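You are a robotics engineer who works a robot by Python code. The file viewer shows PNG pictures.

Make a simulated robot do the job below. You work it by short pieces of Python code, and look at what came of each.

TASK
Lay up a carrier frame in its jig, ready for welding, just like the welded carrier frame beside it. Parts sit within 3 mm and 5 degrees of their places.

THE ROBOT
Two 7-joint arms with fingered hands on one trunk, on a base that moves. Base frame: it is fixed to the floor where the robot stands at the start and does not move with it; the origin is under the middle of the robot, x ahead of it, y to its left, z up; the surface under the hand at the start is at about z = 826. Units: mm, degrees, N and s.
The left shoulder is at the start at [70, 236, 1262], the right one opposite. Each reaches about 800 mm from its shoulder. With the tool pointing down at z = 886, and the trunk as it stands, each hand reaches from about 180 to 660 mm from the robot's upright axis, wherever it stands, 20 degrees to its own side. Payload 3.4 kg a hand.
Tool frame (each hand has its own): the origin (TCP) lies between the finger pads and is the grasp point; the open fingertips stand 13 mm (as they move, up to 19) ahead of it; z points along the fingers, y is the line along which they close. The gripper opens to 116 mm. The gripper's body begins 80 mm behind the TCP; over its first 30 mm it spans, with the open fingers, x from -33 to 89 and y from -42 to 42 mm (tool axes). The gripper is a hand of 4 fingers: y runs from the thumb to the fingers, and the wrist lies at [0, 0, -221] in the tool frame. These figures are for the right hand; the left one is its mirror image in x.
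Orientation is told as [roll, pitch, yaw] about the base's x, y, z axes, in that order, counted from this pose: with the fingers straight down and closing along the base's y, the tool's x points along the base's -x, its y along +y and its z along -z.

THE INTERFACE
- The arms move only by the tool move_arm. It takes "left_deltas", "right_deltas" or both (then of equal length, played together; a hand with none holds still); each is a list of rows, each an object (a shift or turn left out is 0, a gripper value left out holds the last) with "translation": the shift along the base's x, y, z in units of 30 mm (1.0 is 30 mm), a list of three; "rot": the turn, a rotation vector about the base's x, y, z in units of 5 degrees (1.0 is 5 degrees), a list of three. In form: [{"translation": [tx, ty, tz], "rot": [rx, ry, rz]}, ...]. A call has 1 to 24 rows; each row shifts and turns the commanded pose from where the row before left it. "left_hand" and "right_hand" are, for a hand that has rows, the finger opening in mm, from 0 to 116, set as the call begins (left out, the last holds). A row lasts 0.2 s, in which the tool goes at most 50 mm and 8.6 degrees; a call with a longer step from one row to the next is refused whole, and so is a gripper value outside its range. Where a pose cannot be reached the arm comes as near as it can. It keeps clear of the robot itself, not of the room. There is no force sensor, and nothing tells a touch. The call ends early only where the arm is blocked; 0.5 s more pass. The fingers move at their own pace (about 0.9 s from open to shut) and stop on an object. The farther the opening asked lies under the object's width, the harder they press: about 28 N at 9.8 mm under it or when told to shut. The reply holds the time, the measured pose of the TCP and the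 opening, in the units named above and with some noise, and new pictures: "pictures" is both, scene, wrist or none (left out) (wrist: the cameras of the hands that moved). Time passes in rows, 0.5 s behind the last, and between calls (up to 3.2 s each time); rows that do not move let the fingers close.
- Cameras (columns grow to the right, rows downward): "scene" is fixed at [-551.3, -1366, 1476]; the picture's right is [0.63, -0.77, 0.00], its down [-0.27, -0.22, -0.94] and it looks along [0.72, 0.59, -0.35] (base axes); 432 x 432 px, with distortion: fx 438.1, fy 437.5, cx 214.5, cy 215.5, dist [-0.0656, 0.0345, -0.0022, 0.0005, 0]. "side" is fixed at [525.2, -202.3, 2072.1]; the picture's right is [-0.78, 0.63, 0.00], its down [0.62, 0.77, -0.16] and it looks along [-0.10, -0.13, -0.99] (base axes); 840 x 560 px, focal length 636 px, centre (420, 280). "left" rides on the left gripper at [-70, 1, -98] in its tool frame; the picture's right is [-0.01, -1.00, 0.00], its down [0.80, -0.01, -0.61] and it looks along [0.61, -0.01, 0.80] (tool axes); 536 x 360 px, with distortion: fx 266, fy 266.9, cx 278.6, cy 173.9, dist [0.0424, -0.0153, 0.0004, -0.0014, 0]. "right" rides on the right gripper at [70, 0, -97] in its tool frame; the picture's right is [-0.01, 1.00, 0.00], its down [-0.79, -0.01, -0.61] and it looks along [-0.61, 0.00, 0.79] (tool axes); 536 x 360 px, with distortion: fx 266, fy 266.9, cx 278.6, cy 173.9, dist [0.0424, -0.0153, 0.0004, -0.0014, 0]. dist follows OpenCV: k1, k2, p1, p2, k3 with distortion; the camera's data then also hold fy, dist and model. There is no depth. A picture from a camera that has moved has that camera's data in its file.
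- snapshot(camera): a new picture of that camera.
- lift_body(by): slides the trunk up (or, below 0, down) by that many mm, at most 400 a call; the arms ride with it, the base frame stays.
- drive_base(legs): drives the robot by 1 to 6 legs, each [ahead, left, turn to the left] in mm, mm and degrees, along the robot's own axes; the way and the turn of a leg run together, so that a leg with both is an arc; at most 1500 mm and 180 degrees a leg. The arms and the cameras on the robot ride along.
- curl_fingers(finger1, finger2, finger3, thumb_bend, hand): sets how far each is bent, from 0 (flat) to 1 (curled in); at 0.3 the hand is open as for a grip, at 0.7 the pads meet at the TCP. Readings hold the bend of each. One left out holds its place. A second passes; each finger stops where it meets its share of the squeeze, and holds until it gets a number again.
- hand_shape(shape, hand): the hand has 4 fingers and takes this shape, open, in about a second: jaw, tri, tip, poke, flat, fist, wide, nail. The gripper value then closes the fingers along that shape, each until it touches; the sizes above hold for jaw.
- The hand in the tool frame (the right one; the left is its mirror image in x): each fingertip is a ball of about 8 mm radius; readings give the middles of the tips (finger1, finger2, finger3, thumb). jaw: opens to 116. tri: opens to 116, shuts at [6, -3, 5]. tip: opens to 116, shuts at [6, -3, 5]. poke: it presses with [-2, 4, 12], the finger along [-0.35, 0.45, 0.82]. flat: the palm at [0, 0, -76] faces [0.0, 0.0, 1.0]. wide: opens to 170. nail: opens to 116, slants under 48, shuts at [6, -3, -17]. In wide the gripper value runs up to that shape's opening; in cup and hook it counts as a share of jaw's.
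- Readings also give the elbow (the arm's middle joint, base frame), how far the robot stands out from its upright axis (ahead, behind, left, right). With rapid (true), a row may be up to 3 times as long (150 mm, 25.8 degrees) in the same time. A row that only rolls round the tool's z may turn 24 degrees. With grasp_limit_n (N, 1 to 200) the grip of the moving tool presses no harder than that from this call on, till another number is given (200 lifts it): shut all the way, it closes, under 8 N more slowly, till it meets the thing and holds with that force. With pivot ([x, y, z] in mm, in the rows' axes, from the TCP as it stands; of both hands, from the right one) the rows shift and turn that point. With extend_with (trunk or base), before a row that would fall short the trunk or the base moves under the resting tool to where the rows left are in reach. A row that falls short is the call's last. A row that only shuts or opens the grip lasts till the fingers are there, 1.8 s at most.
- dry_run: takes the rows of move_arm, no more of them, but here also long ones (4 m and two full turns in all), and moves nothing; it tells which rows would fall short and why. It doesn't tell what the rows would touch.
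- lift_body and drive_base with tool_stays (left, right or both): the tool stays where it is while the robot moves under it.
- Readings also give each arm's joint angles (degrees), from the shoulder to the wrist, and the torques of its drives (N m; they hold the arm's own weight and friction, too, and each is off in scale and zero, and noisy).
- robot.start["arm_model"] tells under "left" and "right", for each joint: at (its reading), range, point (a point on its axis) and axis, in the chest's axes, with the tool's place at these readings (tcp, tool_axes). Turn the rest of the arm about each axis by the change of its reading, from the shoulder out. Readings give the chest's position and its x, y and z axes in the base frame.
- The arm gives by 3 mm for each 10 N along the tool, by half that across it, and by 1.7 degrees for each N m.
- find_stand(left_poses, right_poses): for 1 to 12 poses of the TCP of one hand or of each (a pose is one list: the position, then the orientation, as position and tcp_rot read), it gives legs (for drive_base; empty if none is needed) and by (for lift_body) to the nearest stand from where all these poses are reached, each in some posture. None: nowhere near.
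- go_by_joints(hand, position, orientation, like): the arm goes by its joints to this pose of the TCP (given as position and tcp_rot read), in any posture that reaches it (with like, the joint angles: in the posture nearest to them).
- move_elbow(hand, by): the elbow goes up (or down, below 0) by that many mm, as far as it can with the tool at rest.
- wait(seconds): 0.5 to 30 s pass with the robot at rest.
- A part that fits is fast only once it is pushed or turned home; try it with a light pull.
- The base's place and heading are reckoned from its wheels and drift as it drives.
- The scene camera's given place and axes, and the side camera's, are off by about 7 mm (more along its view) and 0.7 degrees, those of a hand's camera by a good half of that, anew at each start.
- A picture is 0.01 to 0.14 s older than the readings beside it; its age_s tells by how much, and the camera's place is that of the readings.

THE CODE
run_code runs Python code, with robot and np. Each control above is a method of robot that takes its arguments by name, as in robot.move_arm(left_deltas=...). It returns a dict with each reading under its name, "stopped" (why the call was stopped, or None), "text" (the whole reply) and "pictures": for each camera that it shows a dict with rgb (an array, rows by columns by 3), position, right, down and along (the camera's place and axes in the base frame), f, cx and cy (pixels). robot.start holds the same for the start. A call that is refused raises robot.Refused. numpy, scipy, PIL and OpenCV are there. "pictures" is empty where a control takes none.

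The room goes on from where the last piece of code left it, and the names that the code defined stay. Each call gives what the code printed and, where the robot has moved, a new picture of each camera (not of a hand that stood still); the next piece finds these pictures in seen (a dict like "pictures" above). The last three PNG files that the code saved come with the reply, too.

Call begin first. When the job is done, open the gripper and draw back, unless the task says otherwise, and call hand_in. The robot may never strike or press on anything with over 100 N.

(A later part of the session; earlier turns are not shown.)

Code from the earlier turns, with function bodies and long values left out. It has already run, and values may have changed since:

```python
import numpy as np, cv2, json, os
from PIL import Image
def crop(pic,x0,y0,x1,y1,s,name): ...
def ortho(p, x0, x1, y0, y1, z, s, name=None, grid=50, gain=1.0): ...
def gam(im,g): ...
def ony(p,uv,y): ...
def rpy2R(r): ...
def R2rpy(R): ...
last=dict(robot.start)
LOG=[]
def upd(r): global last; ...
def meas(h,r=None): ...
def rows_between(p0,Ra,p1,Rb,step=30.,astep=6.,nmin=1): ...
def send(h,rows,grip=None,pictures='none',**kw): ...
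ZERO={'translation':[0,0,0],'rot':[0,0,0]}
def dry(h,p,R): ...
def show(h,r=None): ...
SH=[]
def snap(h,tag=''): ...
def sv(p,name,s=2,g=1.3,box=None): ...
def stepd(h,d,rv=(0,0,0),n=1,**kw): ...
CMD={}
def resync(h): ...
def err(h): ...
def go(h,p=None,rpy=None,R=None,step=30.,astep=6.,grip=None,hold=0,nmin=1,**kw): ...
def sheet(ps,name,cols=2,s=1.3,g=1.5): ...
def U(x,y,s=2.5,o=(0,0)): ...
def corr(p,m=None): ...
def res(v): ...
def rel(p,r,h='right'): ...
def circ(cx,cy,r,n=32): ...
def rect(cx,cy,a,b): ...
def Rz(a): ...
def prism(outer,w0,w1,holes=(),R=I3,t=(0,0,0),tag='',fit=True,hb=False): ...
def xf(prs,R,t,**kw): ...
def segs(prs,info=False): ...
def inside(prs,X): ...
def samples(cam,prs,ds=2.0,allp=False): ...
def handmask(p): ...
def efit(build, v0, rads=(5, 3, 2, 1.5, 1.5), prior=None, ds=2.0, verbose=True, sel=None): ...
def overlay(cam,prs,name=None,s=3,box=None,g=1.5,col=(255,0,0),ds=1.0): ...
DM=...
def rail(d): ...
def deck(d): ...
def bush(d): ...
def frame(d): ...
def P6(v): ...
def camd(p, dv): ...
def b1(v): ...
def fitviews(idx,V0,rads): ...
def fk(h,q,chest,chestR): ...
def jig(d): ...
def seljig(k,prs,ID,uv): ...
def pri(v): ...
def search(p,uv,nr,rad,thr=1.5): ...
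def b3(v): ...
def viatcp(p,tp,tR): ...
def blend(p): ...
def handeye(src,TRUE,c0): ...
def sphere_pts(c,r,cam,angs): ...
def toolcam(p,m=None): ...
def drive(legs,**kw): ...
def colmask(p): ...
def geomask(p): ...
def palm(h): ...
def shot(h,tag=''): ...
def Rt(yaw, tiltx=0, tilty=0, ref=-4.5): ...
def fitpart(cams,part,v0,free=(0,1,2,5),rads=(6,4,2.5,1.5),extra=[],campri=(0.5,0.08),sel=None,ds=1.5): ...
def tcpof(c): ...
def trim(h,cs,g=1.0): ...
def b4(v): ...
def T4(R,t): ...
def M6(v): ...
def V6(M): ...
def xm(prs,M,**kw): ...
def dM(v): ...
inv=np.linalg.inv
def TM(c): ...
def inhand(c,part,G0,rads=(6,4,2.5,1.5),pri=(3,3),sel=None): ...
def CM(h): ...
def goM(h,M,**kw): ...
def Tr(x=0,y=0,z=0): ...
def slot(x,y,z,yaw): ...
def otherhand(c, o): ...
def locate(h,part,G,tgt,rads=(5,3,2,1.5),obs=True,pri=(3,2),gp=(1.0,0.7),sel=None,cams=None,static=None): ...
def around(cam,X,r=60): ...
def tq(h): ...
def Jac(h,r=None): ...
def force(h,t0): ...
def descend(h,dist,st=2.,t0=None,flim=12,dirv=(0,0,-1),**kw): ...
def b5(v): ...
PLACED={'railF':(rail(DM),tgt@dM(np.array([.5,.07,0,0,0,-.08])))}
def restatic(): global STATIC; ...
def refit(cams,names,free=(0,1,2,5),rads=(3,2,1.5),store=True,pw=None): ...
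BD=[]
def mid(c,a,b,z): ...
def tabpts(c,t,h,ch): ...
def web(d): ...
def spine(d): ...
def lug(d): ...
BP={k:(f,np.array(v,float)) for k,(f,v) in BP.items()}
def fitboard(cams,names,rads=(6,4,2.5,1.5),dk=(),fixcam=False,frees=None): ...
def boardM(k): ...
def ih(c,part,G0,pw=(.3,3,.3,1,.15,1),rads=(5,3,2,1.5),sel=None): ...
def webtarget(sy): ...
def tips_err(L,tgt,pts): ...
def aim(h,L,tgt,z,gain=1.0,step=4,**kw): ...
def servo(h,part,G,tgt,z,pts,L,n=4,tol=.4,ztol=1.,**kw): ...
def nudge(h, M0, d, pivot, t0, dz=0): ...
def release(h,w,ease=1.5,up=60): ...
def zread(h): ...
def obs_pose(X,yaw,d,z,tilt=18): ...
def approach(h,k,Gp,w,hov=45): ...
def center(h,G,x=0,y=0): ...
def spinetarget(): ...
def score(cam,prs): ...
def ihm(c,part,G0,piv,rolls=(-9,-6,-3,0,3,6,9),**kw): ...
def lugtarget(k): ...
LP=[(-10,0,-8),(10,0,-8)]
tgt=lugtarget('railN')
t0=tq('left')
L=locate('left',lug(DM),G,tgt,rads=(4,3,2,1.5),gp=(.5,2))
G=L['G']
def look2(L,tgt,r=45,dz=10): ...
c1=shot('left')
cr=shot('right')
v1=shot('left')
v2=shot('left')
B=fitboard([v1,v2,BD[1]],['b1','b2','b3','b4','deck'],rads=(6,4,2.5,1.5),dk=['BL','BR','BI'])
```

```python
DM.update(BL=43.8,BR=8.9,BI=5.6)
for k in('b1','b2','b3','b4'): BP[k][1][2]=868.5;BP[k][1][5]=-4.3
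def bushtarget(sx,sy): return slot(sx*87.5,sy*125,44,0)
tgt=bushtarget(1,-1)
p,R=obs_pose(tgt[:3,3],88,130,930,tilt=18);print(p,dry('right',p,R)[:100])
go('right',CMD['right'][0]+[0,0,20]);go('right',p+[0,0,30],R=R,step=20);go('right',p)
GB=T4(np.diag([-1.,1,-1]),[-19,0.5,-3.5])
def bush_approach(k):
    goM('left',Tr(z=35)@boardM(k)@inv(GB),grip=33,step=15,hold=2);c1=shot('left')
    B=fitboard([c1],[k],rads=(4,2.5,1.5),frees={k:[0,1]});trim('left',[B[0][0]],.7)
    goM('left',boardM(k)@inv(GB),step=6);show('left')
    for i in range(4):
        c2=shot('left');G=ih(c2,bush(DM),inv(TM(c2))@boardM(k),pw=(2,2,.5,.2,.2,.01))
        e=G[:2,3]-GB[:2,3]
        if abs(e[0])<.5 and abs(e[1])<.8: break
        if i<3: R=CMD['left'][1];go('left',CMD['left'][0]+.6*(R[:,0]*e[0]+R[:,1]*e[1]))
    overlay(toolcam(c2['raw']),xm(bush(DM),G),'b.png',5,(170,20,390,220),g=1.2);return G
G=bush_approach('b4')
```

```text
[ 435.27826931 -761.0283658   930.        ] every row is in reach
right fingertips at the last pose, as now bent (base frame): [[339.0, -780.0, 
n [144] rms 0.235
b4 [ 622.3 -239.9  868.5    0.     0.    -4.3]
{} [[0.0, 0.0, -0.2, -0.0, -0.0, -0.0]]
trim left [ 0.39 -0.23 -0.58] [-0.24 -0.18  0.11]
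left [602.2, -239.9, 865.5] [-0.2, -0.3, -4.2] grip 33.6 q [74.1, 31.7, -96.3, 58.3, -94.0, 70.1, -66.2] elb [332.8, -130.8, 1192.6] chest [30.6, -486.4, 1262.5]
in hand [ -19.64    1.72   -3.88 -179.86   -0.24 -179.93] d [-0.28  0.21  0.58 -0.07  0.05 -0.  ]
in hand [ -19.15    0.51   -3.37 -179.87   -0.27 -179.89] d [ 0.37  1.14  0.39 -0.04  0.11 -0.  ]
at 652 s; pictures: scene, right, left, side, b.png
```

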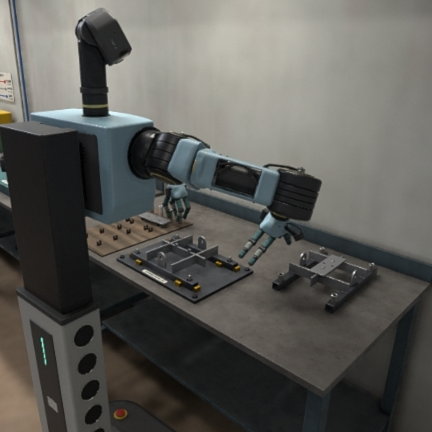

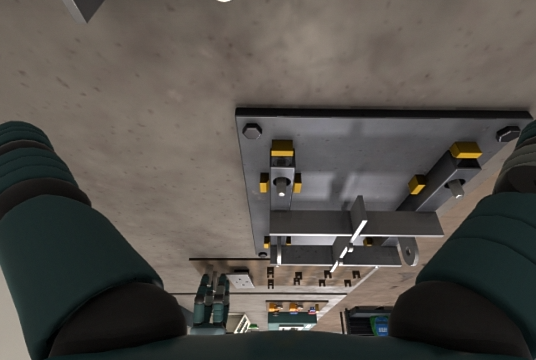

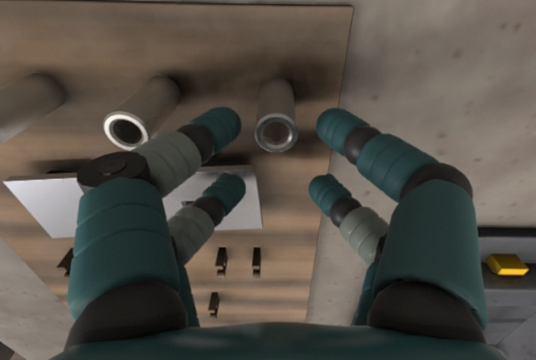

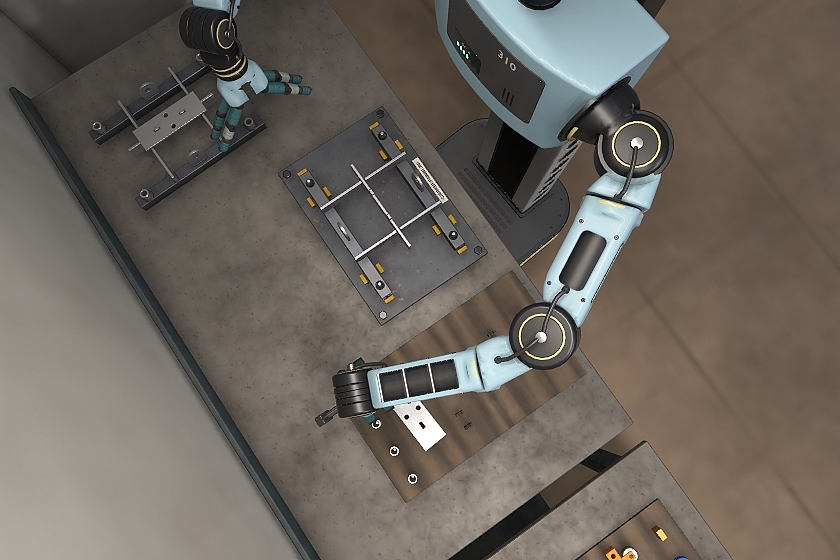

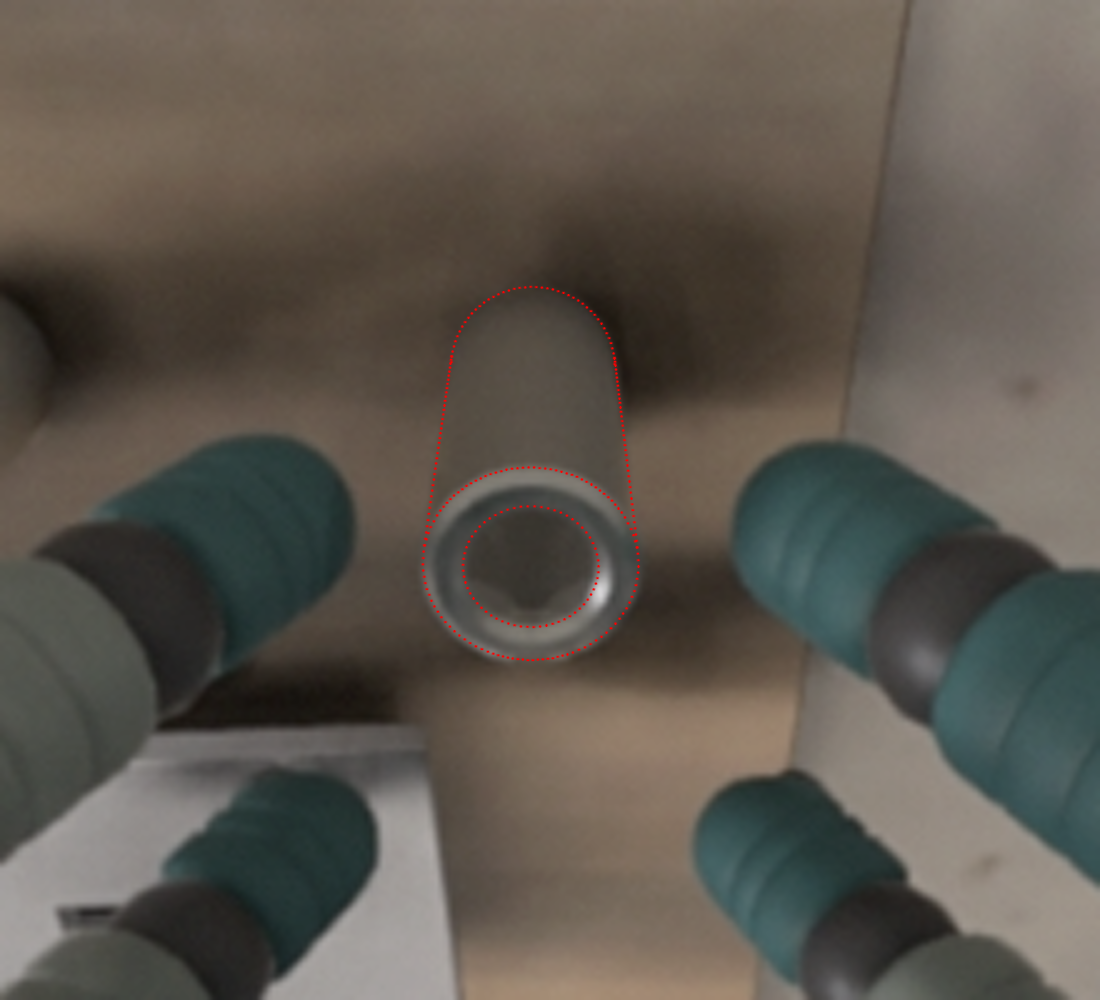

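```python
GB[1,3]=-.5
go('left',CMD['left'][0]+.9*CMD['left'][1][:,1]);c2=shot('left');G=ih(c2,bush(DM),inv(TM(c2))@boardM('b4'),pw=(2,2,.5,.2,.2,.01))
r=send('left',[ZERO]*3,grip=22);r=send('left',[ZERO]*4,grip=10);print(r['left_grip_width'],r['left_fingertips'])
BW=(1,2,.4,3,3,.01)
c3=shot('left');G=ih(c3,bush(DM),G,pw=BW)
go('left',CMD['left'][0]+[0,0,4],step=2)
for i in range(3):
    c3=shot('left');G=ih(c3,bush(DM),G,pw=BW);upd(robot.wait(seconds=2))
print(last['left_fingertips'])
overlay(toolcam(c3['raw']),xm(bush(DM),G),'b.png',5,(170,20,390,220),g=1.2);None
```

```text
in hand [ -19.28   -0.61   -4.12 -179.84   -0.28 -179.9 ] d [ 0.37  0.41  0.55 -0.02  0.12  0.  ]
10.2 [[-19.8, 9.2, 3.3], [18.8, 6.6, 1.7], [18.4, -7.3, 2.2], [-17.5, -9.4, 3.1]]
in hand [ -19.89   -1.82   -4.09 -178.81   -0.86 -179.91] d [ 0.61 -1.2  -0.03  1.03  0.58 -0.  ]
in hand [ -19.97   -1.49   -4.09 -179.24   -1.74 -179.93] d [ 0.09  0.33 -0.   -0.43  0.89 -0.  ]
in hand [ -19.75   -1.82   -4.14 -178.83   -1.72 -179.93] d [-0.22 -0.33  0.05  0.41 -0.02  0.  ]
in hand [ -19.93   -1.96   -4.09 -178.58   -1.9  -179.93] d [ 0.18 -0.14 -0.04  0.25  0.18  0.  ]
[[-18.6, 13.2, 5.4], [18.7, 12.1, 4.9], [19.6, -13.2, 5.7], [-18.1, -13.3, 4.9]]
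at 665 s; pictures: scene, left, side, b.png
```

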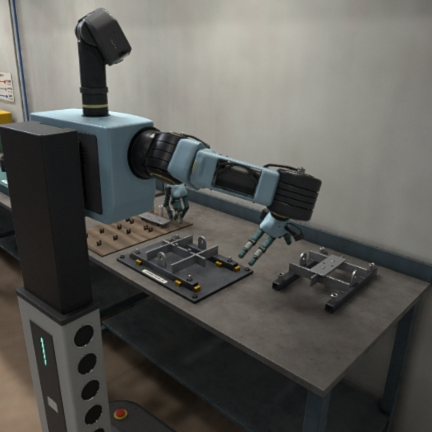

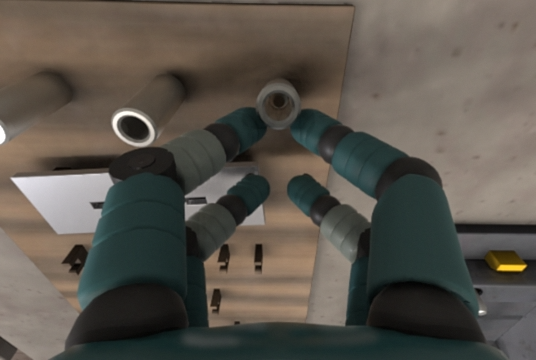

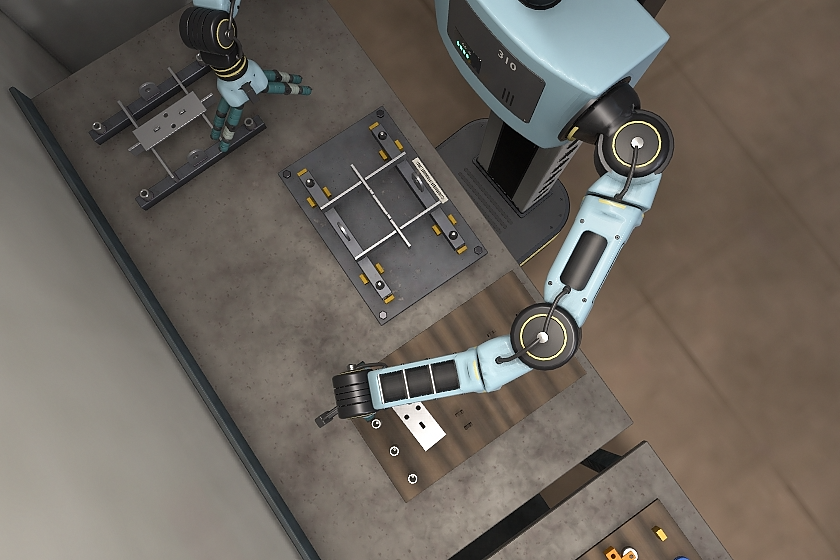

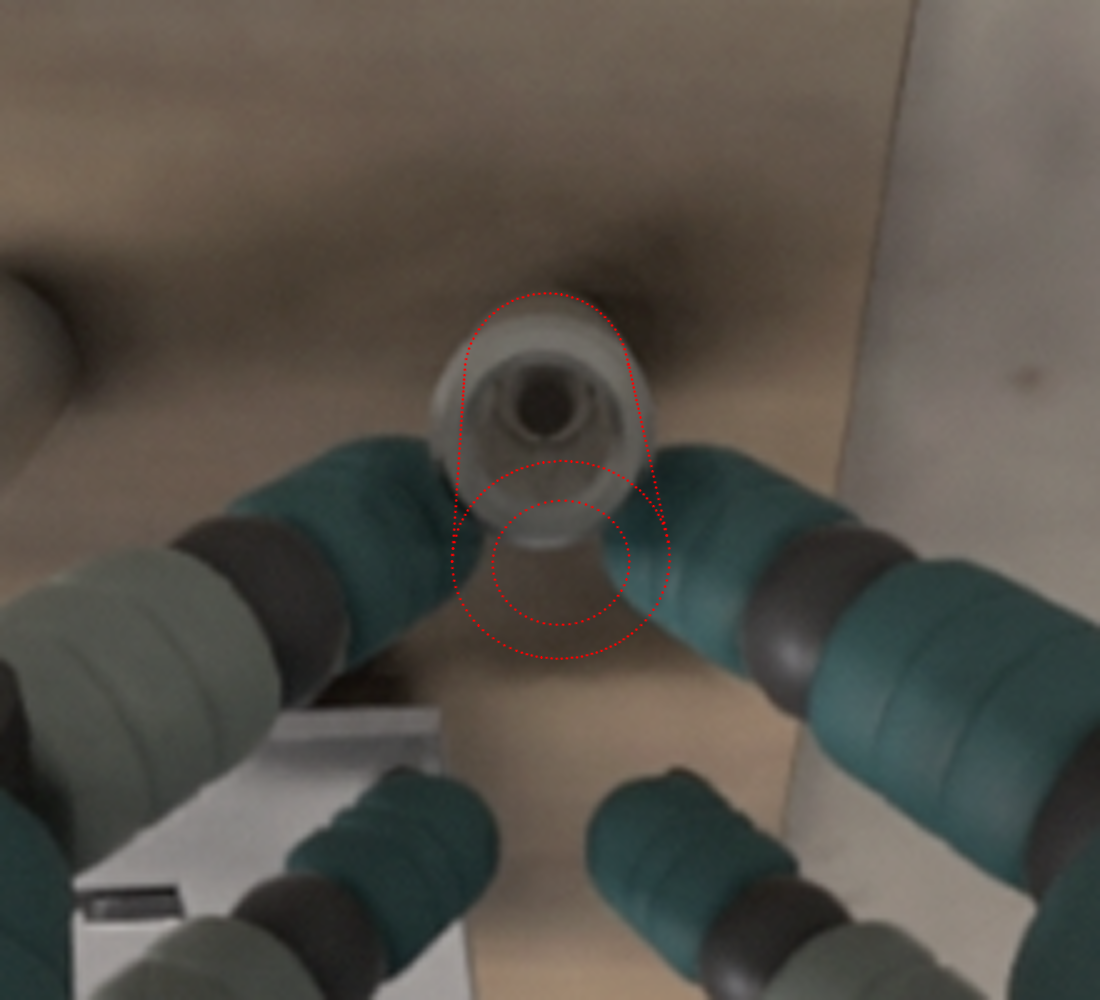

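```python
ps=SH[-5:];print([(p['i'],p['hand'],p['tips']) for p in ps])
Image.fromarray(np.hstack([cv2.resize(gam(p['rgb'],1.4)[50:200,225:335],None,fx=2.8,fy=2.8,interpolation=cv2.INTER_CUBIC) for p in ps])).save('a.png')
cr=shot('right');crop(gam(cr['rgb'],1.5),180,255,250,325,12,'b.png')
s_=robot.snapshot(camera='scene')['pictures']['scene'];crop(gam(s_['rgb'],1.4),145,180,205,240,12,'c.png')
for l in LOG[-14:]: print(l['time_s'],l['left_grip_width'],l['left_bend'],l['left_fingertips'])
```

```text
[(199, 'left', [[-18.5, 23.4, 4.9], [19.3, 24.6, 5.9], [18.5, -23.6, 4.6], [-18.9, -25.3, 4.1]]), (200, 'left', [[-19.7, 11.0, 3.3], [19.0, 9.0, 3.4], [19.4, -9.4, 3.2], [-18.3, -11.6, 3.6]]), (201, 'left', [[-19.0, 12.5, 4.1], [19.2, 8.2, 2.3], [19.3, -9.3, 3.1], [-18.2, -12.0, 3.8]]), (202, 'left', [[-18.6, 13.2, 5.4], [18.7, 12.1, 4.9], [19.6, -13.2, 5.7], [-18.1, -13.3, 4.9]]), (203, 'left', [[-18.6, 13.2, 5.4], [18.7, 12.1, 4.9], [19.6, -13.2, 5.7], [-18.1, -13.3, 4.9]])]
651.8 33.6 [0.59, 0.59, 0.59, 0.58] [[-18.5, 23.4, 4.9], [19.3, 24.6, 5.9], [18.5, -23.6, 4.6], [-18.9, -25.3, 4.1]]
652.3 33.6 [0.59, 0.59, 0.59, 0.58] [[-18.5, 23.4, 4.9], [19.3, 24.6, 5.9], [18.5, -23.6, 4.6], [-18.9, -25.3, 4.1]]
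652.8 33.6 [0.59, 0.59, 0.59, 0.58] [[-18.5, 23.4, 4.9], [19.3, 24.6, 5.9], [18.5, -23.6, 4.6], [-18.9, -25.3, 4.1]]
653.9 22.1 [0.62, 0.62, 0.63, 0.62] [[-17.8, 18.7, 4.5], [19.6, 19.4, 4.7], [18.3, -18.4, 3.8], [-19.2, -19.2, 3.9]]
655.8 10.2 [0.7, 0.72, 0.71, 0.67] [[-19.8, 9.2, 3.3], [18.8, 6.6, 1.7], [18.4, -7.3, 2.2], [-17.5, -9.4, 3.1]]
656.3 9.3 [0.68, 0.7, 0.69, 0.67] [[-19.7, 11.0, 3.3], [19.0, 9.0, 3.4], [19.4, -9.4, 3.2], [-18.3, -11.6, 3.6]]
657.3 11.0 [0.67, 0.7, 0.7, 0.66] [[-19.0, 12.5, 4.1], [19.2, 8.2, 2.3], [19.3, -9.3, 3.1], [-18.2, -12.0, 3.8]]
657.8 10.0 [0.67, 0.7, 0.7, 0.66] [[-19.0, 12.5, 4.1], [19.2, 8.2, 2.3], [19.3, -9.3, 3.1], [-18.2, -12.0, 3.8]]
659.8 9.4 [0.67, 0.67, 0.67, 0.66] [[-18.6, 13.2, 5.4], [18.7, 12.1, 4.9], [19.6, -13.2, 5.7], [-18.1, -13.3, 4.9]]
660.4 9.4 [0.67, 0.67, 0.67, 0.66] [[-18.6, 13.2, 5.4], [18.7, 12.1, 4.9], [19.6, -13.2, 5.7], [-18.1, -13.3, 4.9]]
662.4 9.4 [0.67, 0.67, 0.67, 0.66] [[-18.6, 13.2, 5.4], [18.7, 12.1, 4.9], [19.6, -13.2, 5.7], [-18.1, -13.3, 4.9]]
662.9 9.4 [0.67, 0.67, 0.67, 0.66] [[-18.6, 13.2, 5.4], [18.7, 12.1, 4.9], [19.6, -13.2, 5.7], [-18.1, -13.3, 4.9]]
664.9 9.4 [0.67, 0.67, 0.67, 0.66] [[-18.6, 13.2, 5.4], [18.7, 12.1, 4.9], [19.6, -13.2, 5.7], [-18.1, -13.3, 4.9]]
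665.4 9.4 [0.67, 0.67, 0.67, 0.66] [[-18.6, 13.2, 5.4], [18.7, 12.1, 4.9], [19.6, -13.2, 5.7], [-18.1, -13.3, 4.9]]
at 665 s; pictures: scene, side, a.png, b.png, c.png
```

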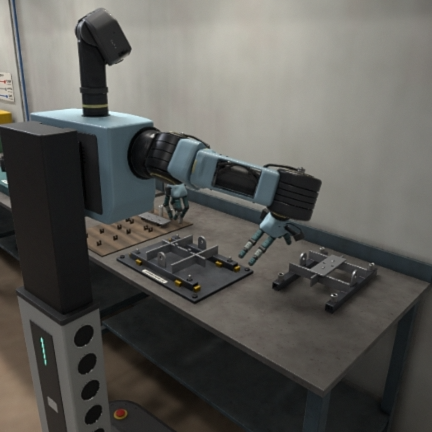

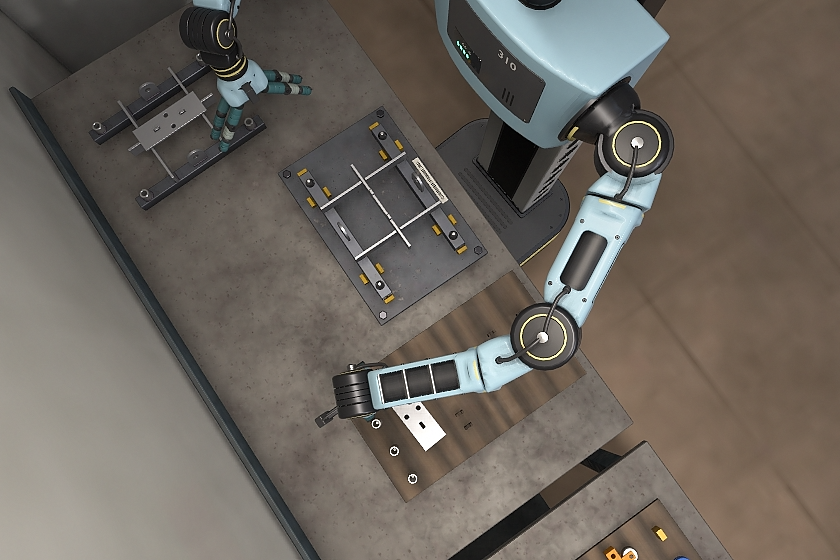

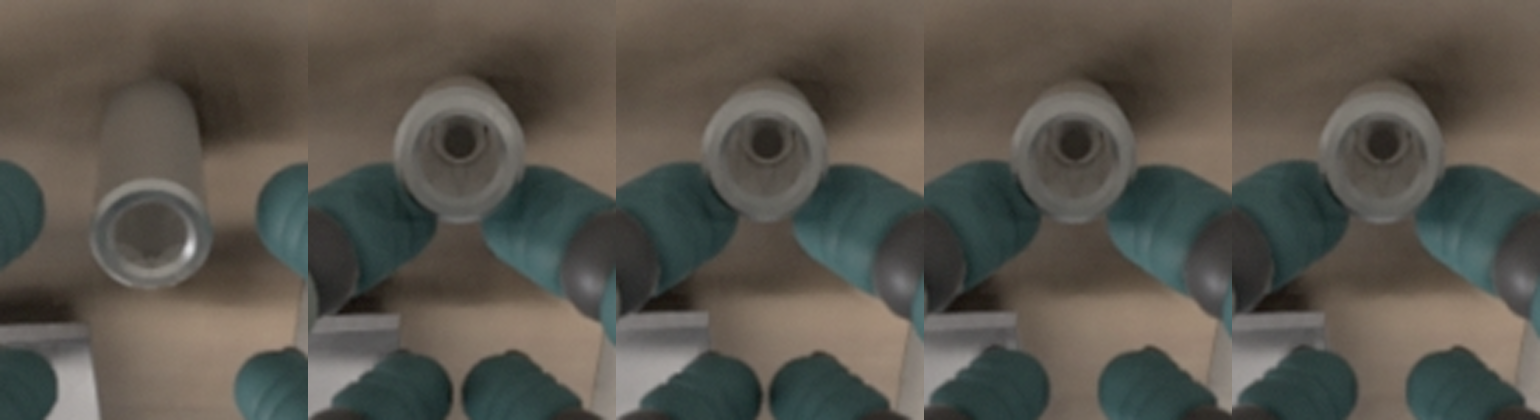

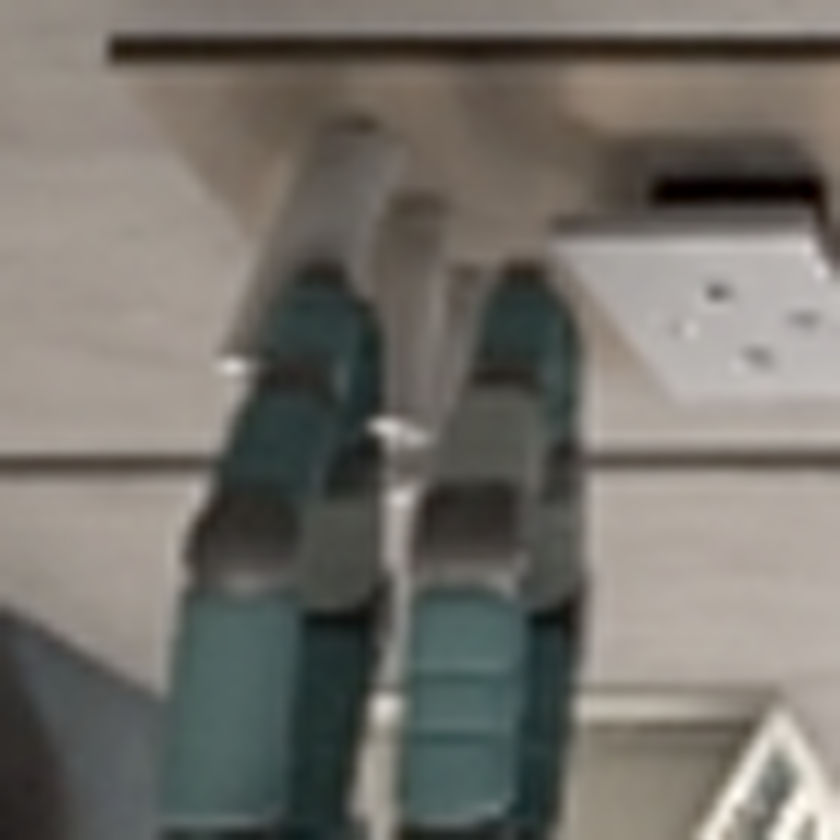

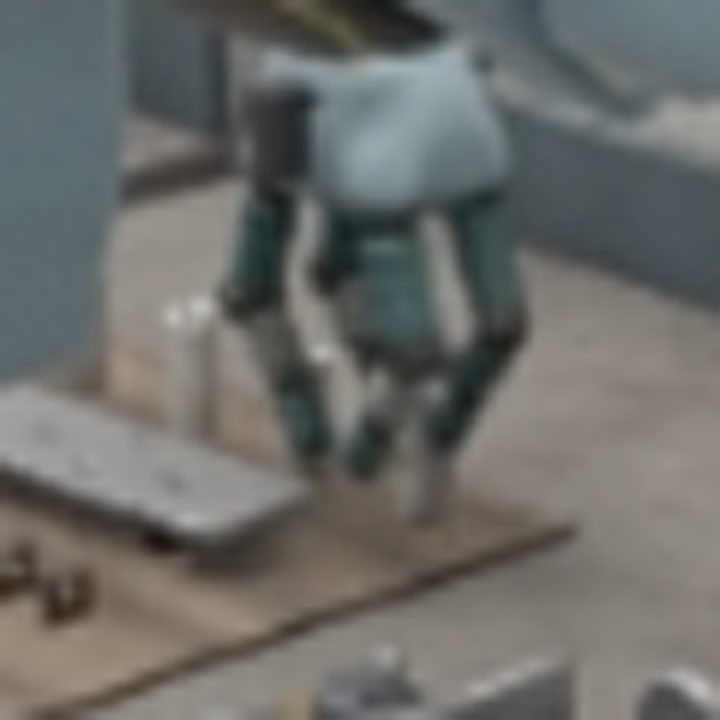

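```python
ps=[];Rl=CMD['left'][1]
for i in range(4):
    go('left',CMD['left'][0]+3.5*Rl[:,0],step=.6);ps.append(shot('left'))
send('left',[ZERO]*4,grip=33);ps.append(shot('left'))
Image.fromarray(np.hstack([cv2.resize(gam(p['rgb'],1.4)[20:200,225:335],None,fx=2.6,fy=2.6,interpolation=cv2.INTER_CUBIC) for p in ps])).save('a.png')
B=fitboard([ps[-1]],['b4'],rads=(6,4,2.5,1.5),frees={'b4':[0,1]});overlay(*B[0],'b.png',4,(150,0,400,220),g=1.2);None
```

```text
n [173] rms 0.268
b4 [ 621.4 -239.1  868.5    0.     0.    -4.3]
{} [[0.0, -0.0, -0.3, -0.0, -0.0, -0.0]]
at 675 s; pictures: scene, left, side, a.png, b.png
```

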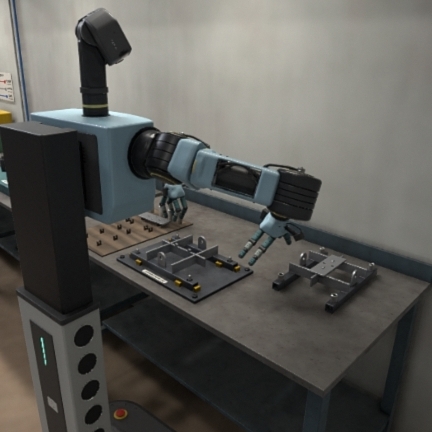

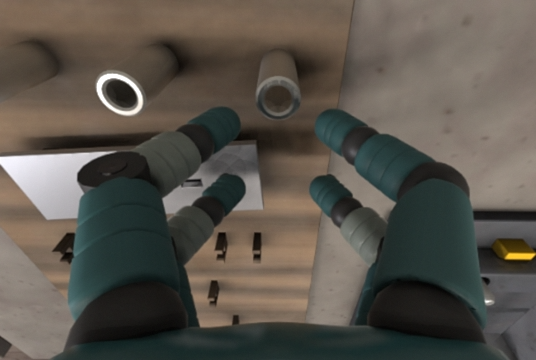

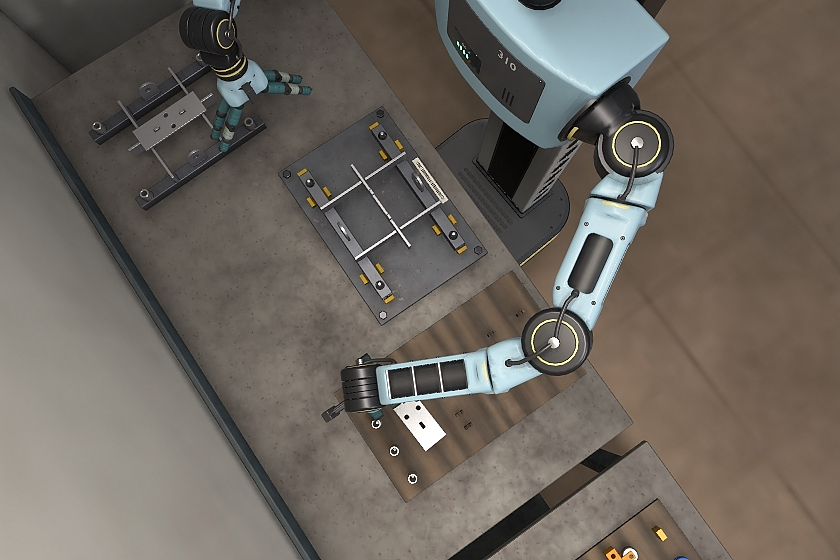

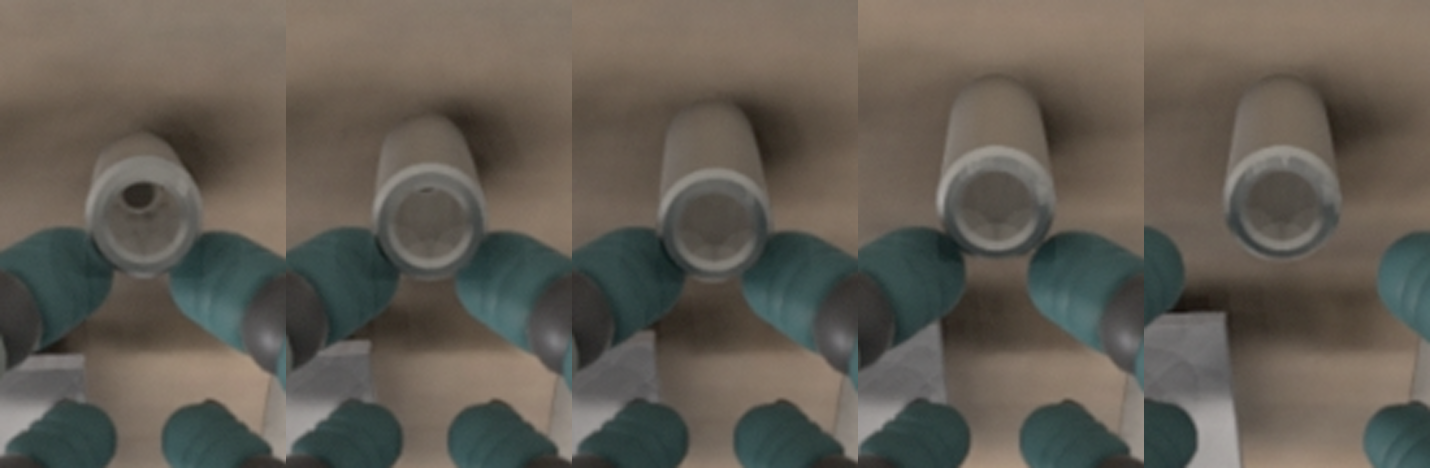

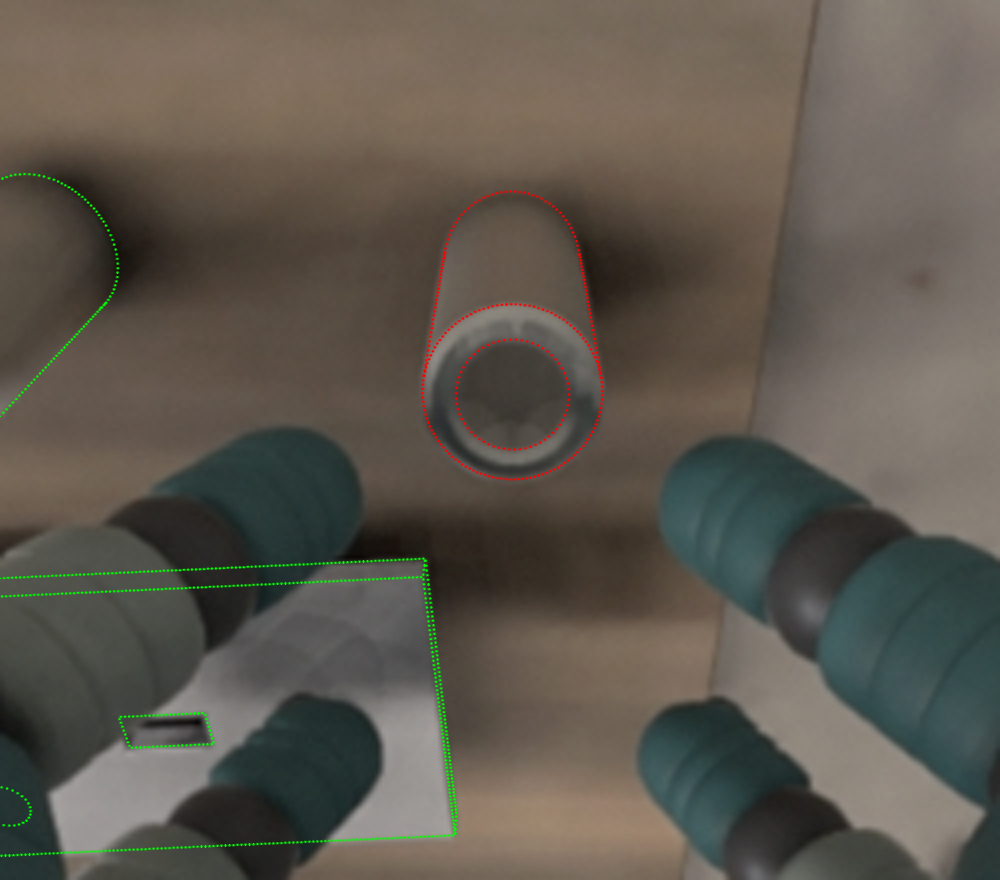

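```python
import inspect
print(GB)
c=shot('left')
print(c.keys())
```

```text
[[ -1.    0.    0.  -19. ]
 [  0.    1.    0.   -0.5]
 [  0.    0.   -1.   -3.5]
 [  0.    0.    0.    1. ]]
dict_keys(['position', 'right', 'down', 'along', 'f', 'cx', 'cy', 'fy', 'dist', 'model', 'age_s', 'rgb', 'tag', 'hand', 'tp', 'tR', 'q', 'chest', 'chestR', 'base', 'tips', 'i', 'mask', 'cmd', 'raw'])
at 676 s; pictures: scene, side
```

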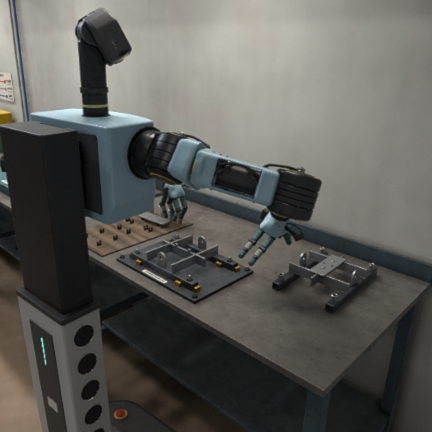

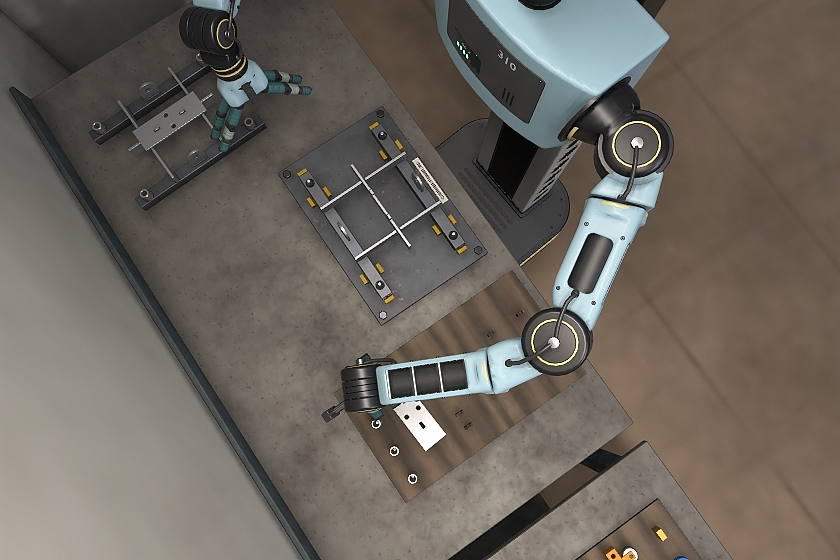

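```python
go('left',CMD['left'][0]+[0,0,31],step=10)
G=bush_approach('b4')
c=shot('left')
from PIL import Image
Image.fromarray(c['rgb']).resize((1072,720),Image.LANCZOS).save('a.png')
print(last['left_fingertips'] if 'left_fingertips' in last else [k for k in last])
```

```text
n [142] rms 0.237
b4 [ 620.7 -239.3  868.5    0.     0.    -4.3]
{} [[0.0, -0.0, -0.2, -0.0, -0.0, 0.0]]
trim left [-1.67 -1.72  0.98] [0.21 0.26 0.14]
left [601.3, -235.8, 864.9] [-0.2, 0.0, -4.3] grip 32.5 q [73.8, 32.1, -95.9, 58.5, -94.3, 70.4, -66.6] elb [333.3, -127.2, 1191.7] chest [31.2, -487.2, 1262.5]
in hand [-1.9490e+01 -1.0100e+00 -4.1100e+00 -1.7982e+02 -1.3000e-01 -1.7997e+02] d [ 0.35  0.36  0.5  -0.01  0.13 -0.  ]
[[-18.8, 24.0, 4.7], [19.6, 25.6, 5.2], [19.8, -24.2, 4.6], [-18.1, -24.1, 5.4]]
at 681 s; pictures: scene, left, side, b.png, a.png
```

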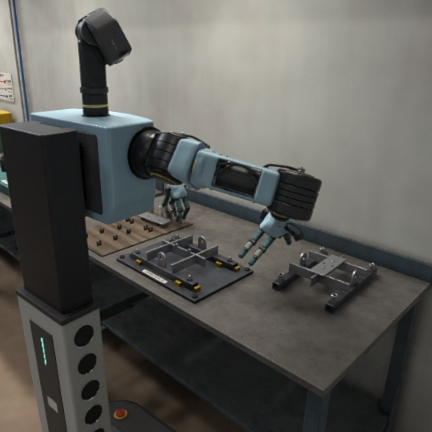

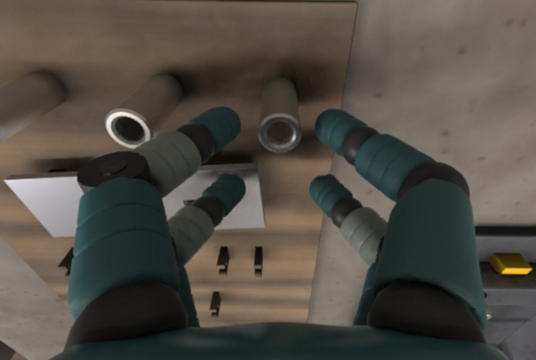

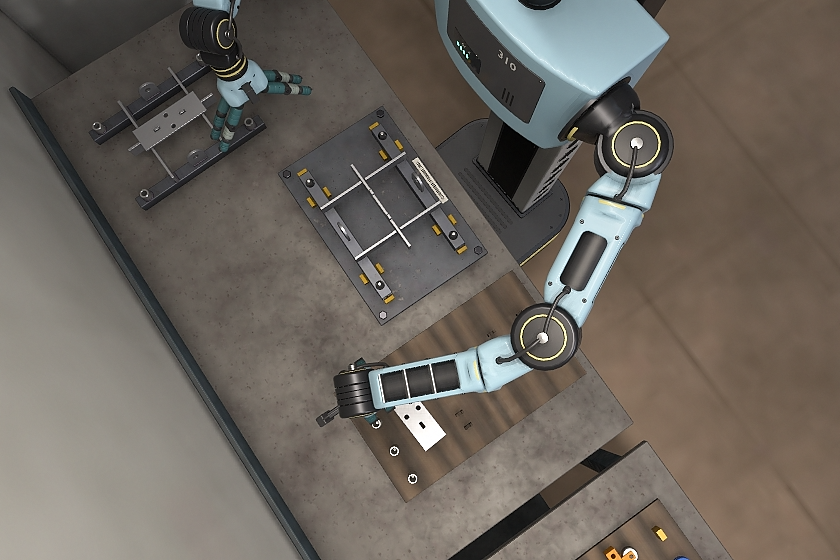

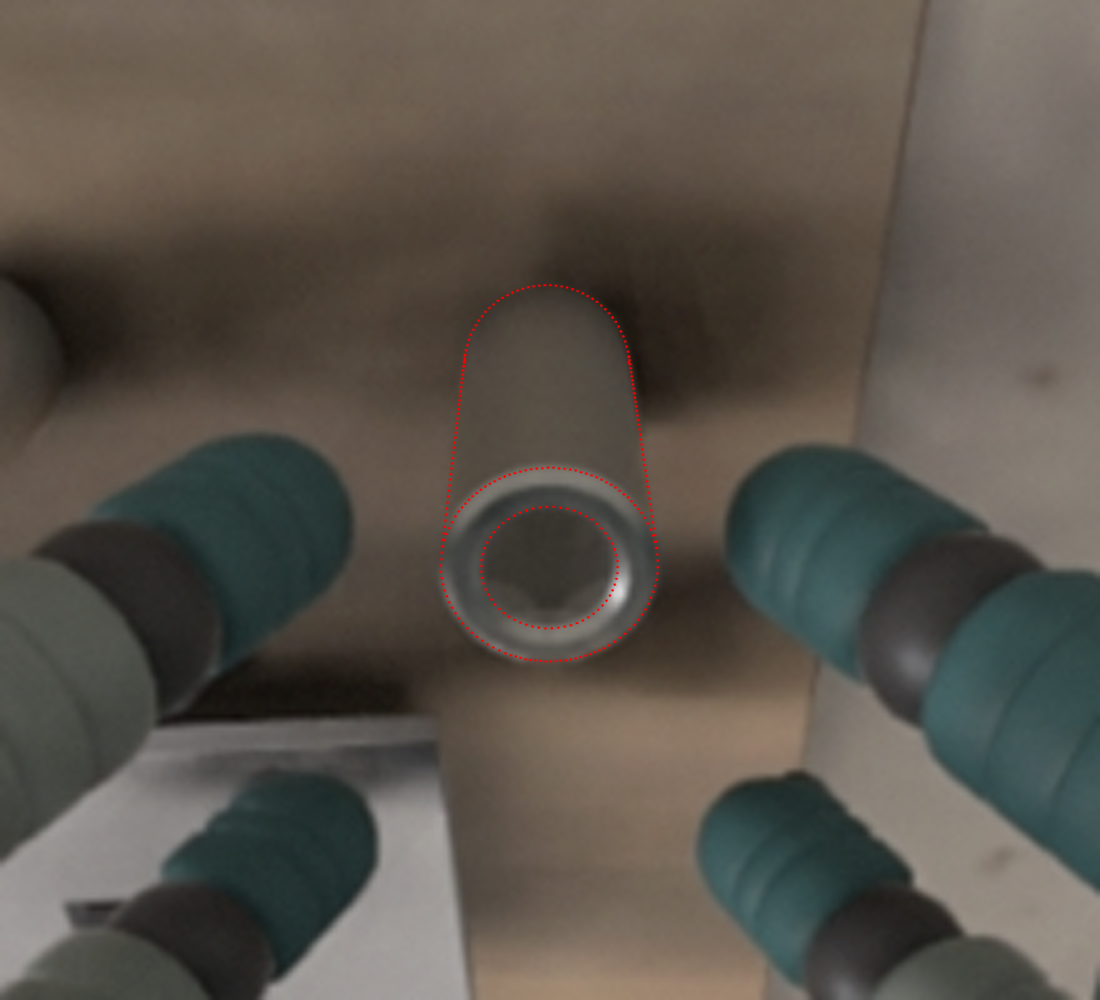

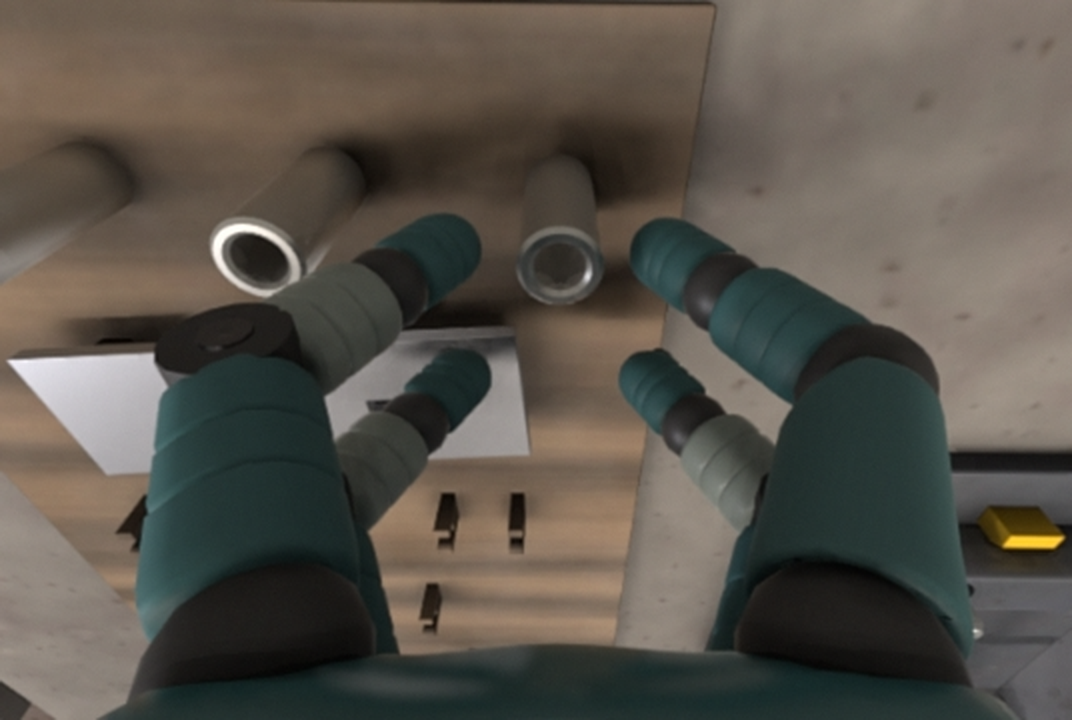

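```python
R=CMD['left'][1]
go('left',CMD['left'][0]+R[:,0]*(-0.7)+R[:,1]*(-0.4),hold=1)
r=send('left',[ZERO]*4,grip=22,grasp_limit_n=4)
c=shot('left');G=ih(c,bush(DM),G,pw=(2,2,.5,.2,.2,.01));print(last['left_fingertips'] if 'left_fingertips' in last else c['tips'])
overlay(toolcam(c['raw']),xm(bush(DM),G),'a.png',5,(170,20,390,220),g=1.2)
print(r['text'])
```

```text
in hand [ -18.82   -0.38   -4.45 -179.83   -0.22 -179.97] d [-0.67  0.63  0.34 -0.01  0.09 -0.  ]
[[-19.5, 18.7, 5.4], [18.6, 18.9, 5.4], [18.6, -18.3, 4.7], [-17.9, -18.3, 5.7]]
time_s: 682.7
left_position: [601.9, -236.6, 865.6]
left_tcp_rot: [-0.2, 0.0, -4.2]
left_grip_width: 22.6
left_shape: jaw
left_bend: [0.63, 0.62, 0.62, 0.62]
left_fingertips: [[-19.5, 18.7, 5.4], [18.6, 18.9, 5.4], [18.6, -18.3, 4.7], [-18.7, -19.1, 4.7]]
left_joint angles: [73.8, 31.8, -95.8, 58.2, -94.3, 70.4, -66.6]
left_joint torques: [15.12, 1.22, 5.69, 1.43, 0.02, -0.09, -0.03]
left_elbow: [333.0, -129.5, 1190.1]
right_position: [434.7, -763.4, 930.5]
right_tcp_rot: [-0.1, -18.1, 87.8]
right_grip_width: 170.0
right_shape: wide
right_bend: [0.0, 0.0, 0.0, 0.0]
right_fingertips: [[19.4, 94.6, -14.2], [-18.7, 95.4, -13.8], [-19.2, -95.4, -14.3], [18.0, -93.7, -14.5]]
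right_joint angles: [55.7, 77.1, -74.2, 112.6, -88.5, 65.7, 33.4]
right_joint torques: [6.37, 3.38, 6.2, 1.38, 0.13, -0.18, 0.03]
right_elbow: [176.4, -980.0, 1220.6]
left joints allow a turn about the tool's z of: [100.0, -240.0]
trunk travel left (down, up): [-769.0, 171.0]
robot x, y, heading: [26.2, -488.8, 0.2]
stands out: [672.0, 263.0, 420.0, 564.0]
chest position: [31.2, -487.2, 1262.5]
chest axes: [[1.0, 0.0025, -0.0028], [-0.0025, 1.0, 0.0006], [0.0028, -0.0006, 1.0]]
at 683 s; pictures: scene, left, side, a.png
```

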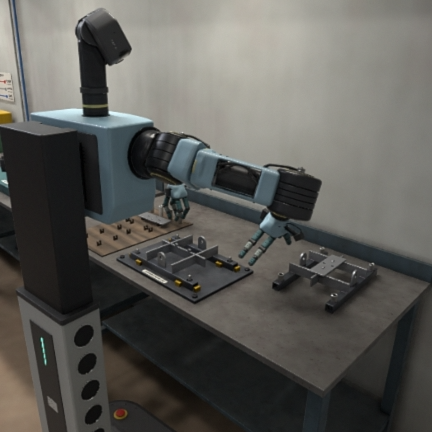

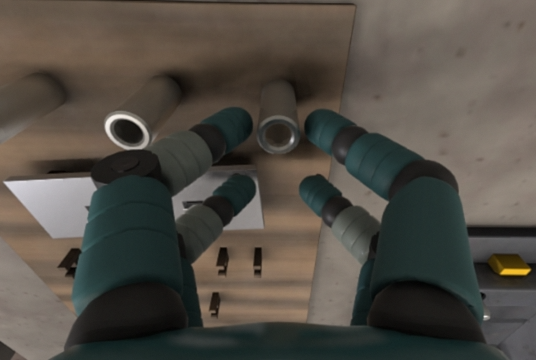

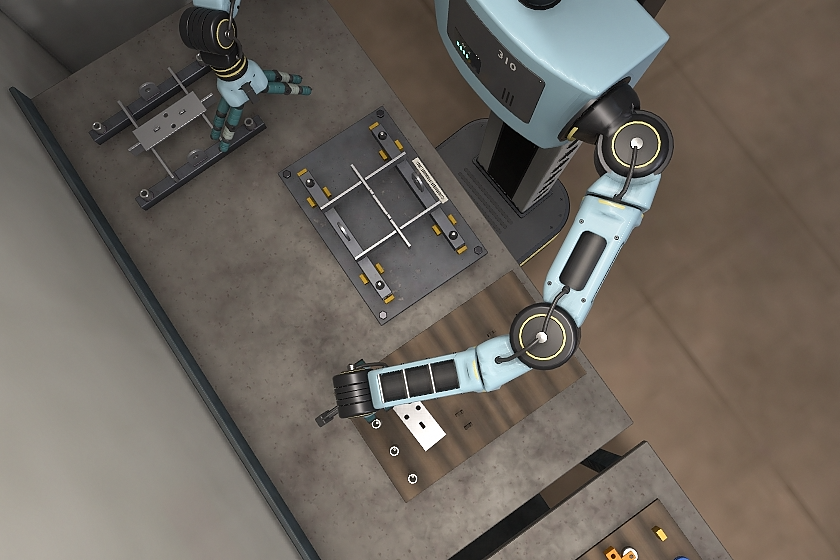

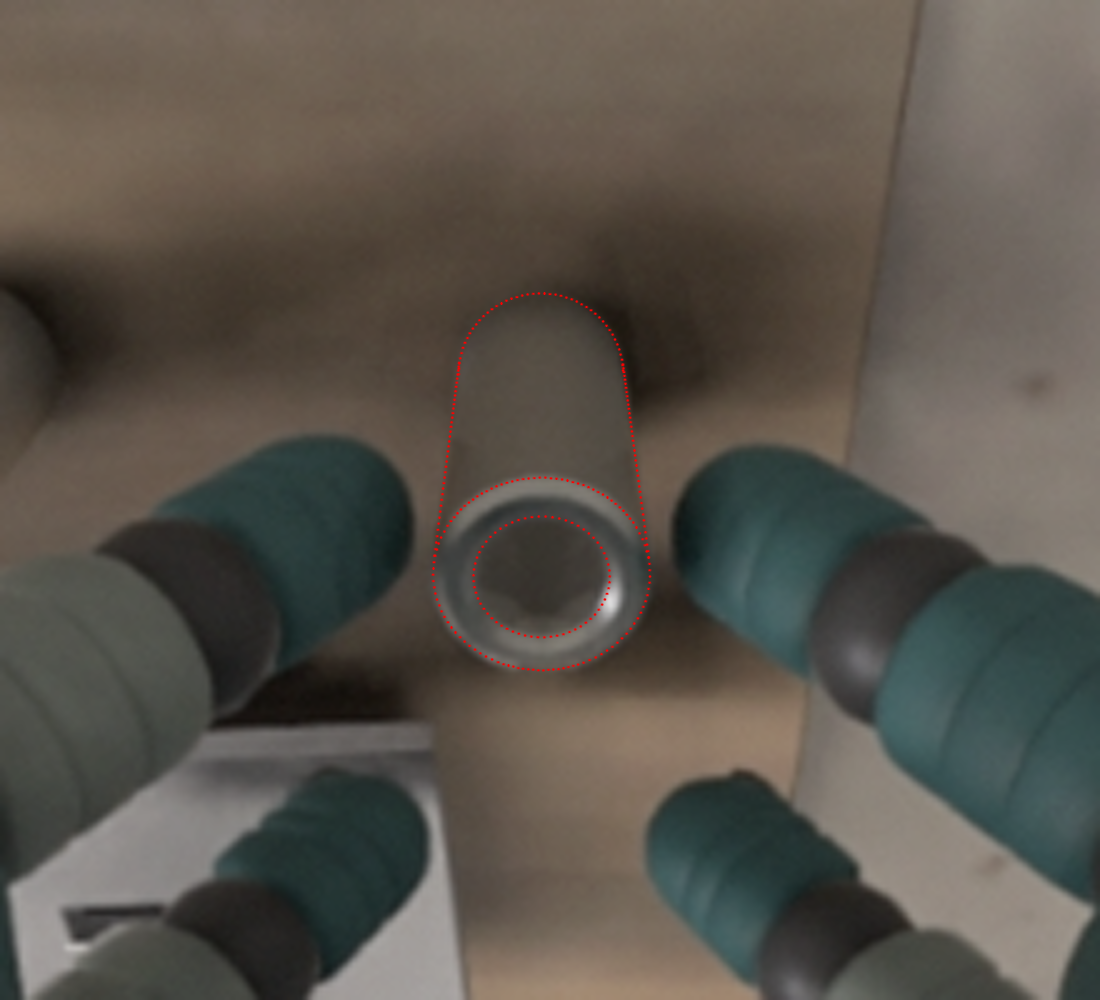

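```python
r=send('left',[ZERO]*8,grip=0,grasp_limit_n=4)
c=shot('left');G=ih(c,bush(DM),G,pw=(2,2,.5,.2,.2,.01));print(last['left_fingertips'],last['left_grip_width'],last['left_bend'])
overlay(toolcam(c['raw']),xm(bush(DM),G),'a.png',5,(170,20,390,220),g=1.2)
```

```text
in hand [-1.8540e+01 -2.1000e-01 -4.7700e+00  1.7981e+02 -1.5000e-01 -1.7997e+02] d [-0.27  0.18  0.31 -0.37 -0.07 -0.  ]
[[-18.6, 15.4, 3.4], [18.8, 5.5, 3.7], [18.8, -5.8, 4.0], [-18.0, -15.2, 3.5]] 11.5 [0.65, 0.71, 0.71, 0.64]
at 686 s; pictures: scene, left, side, a.png
```

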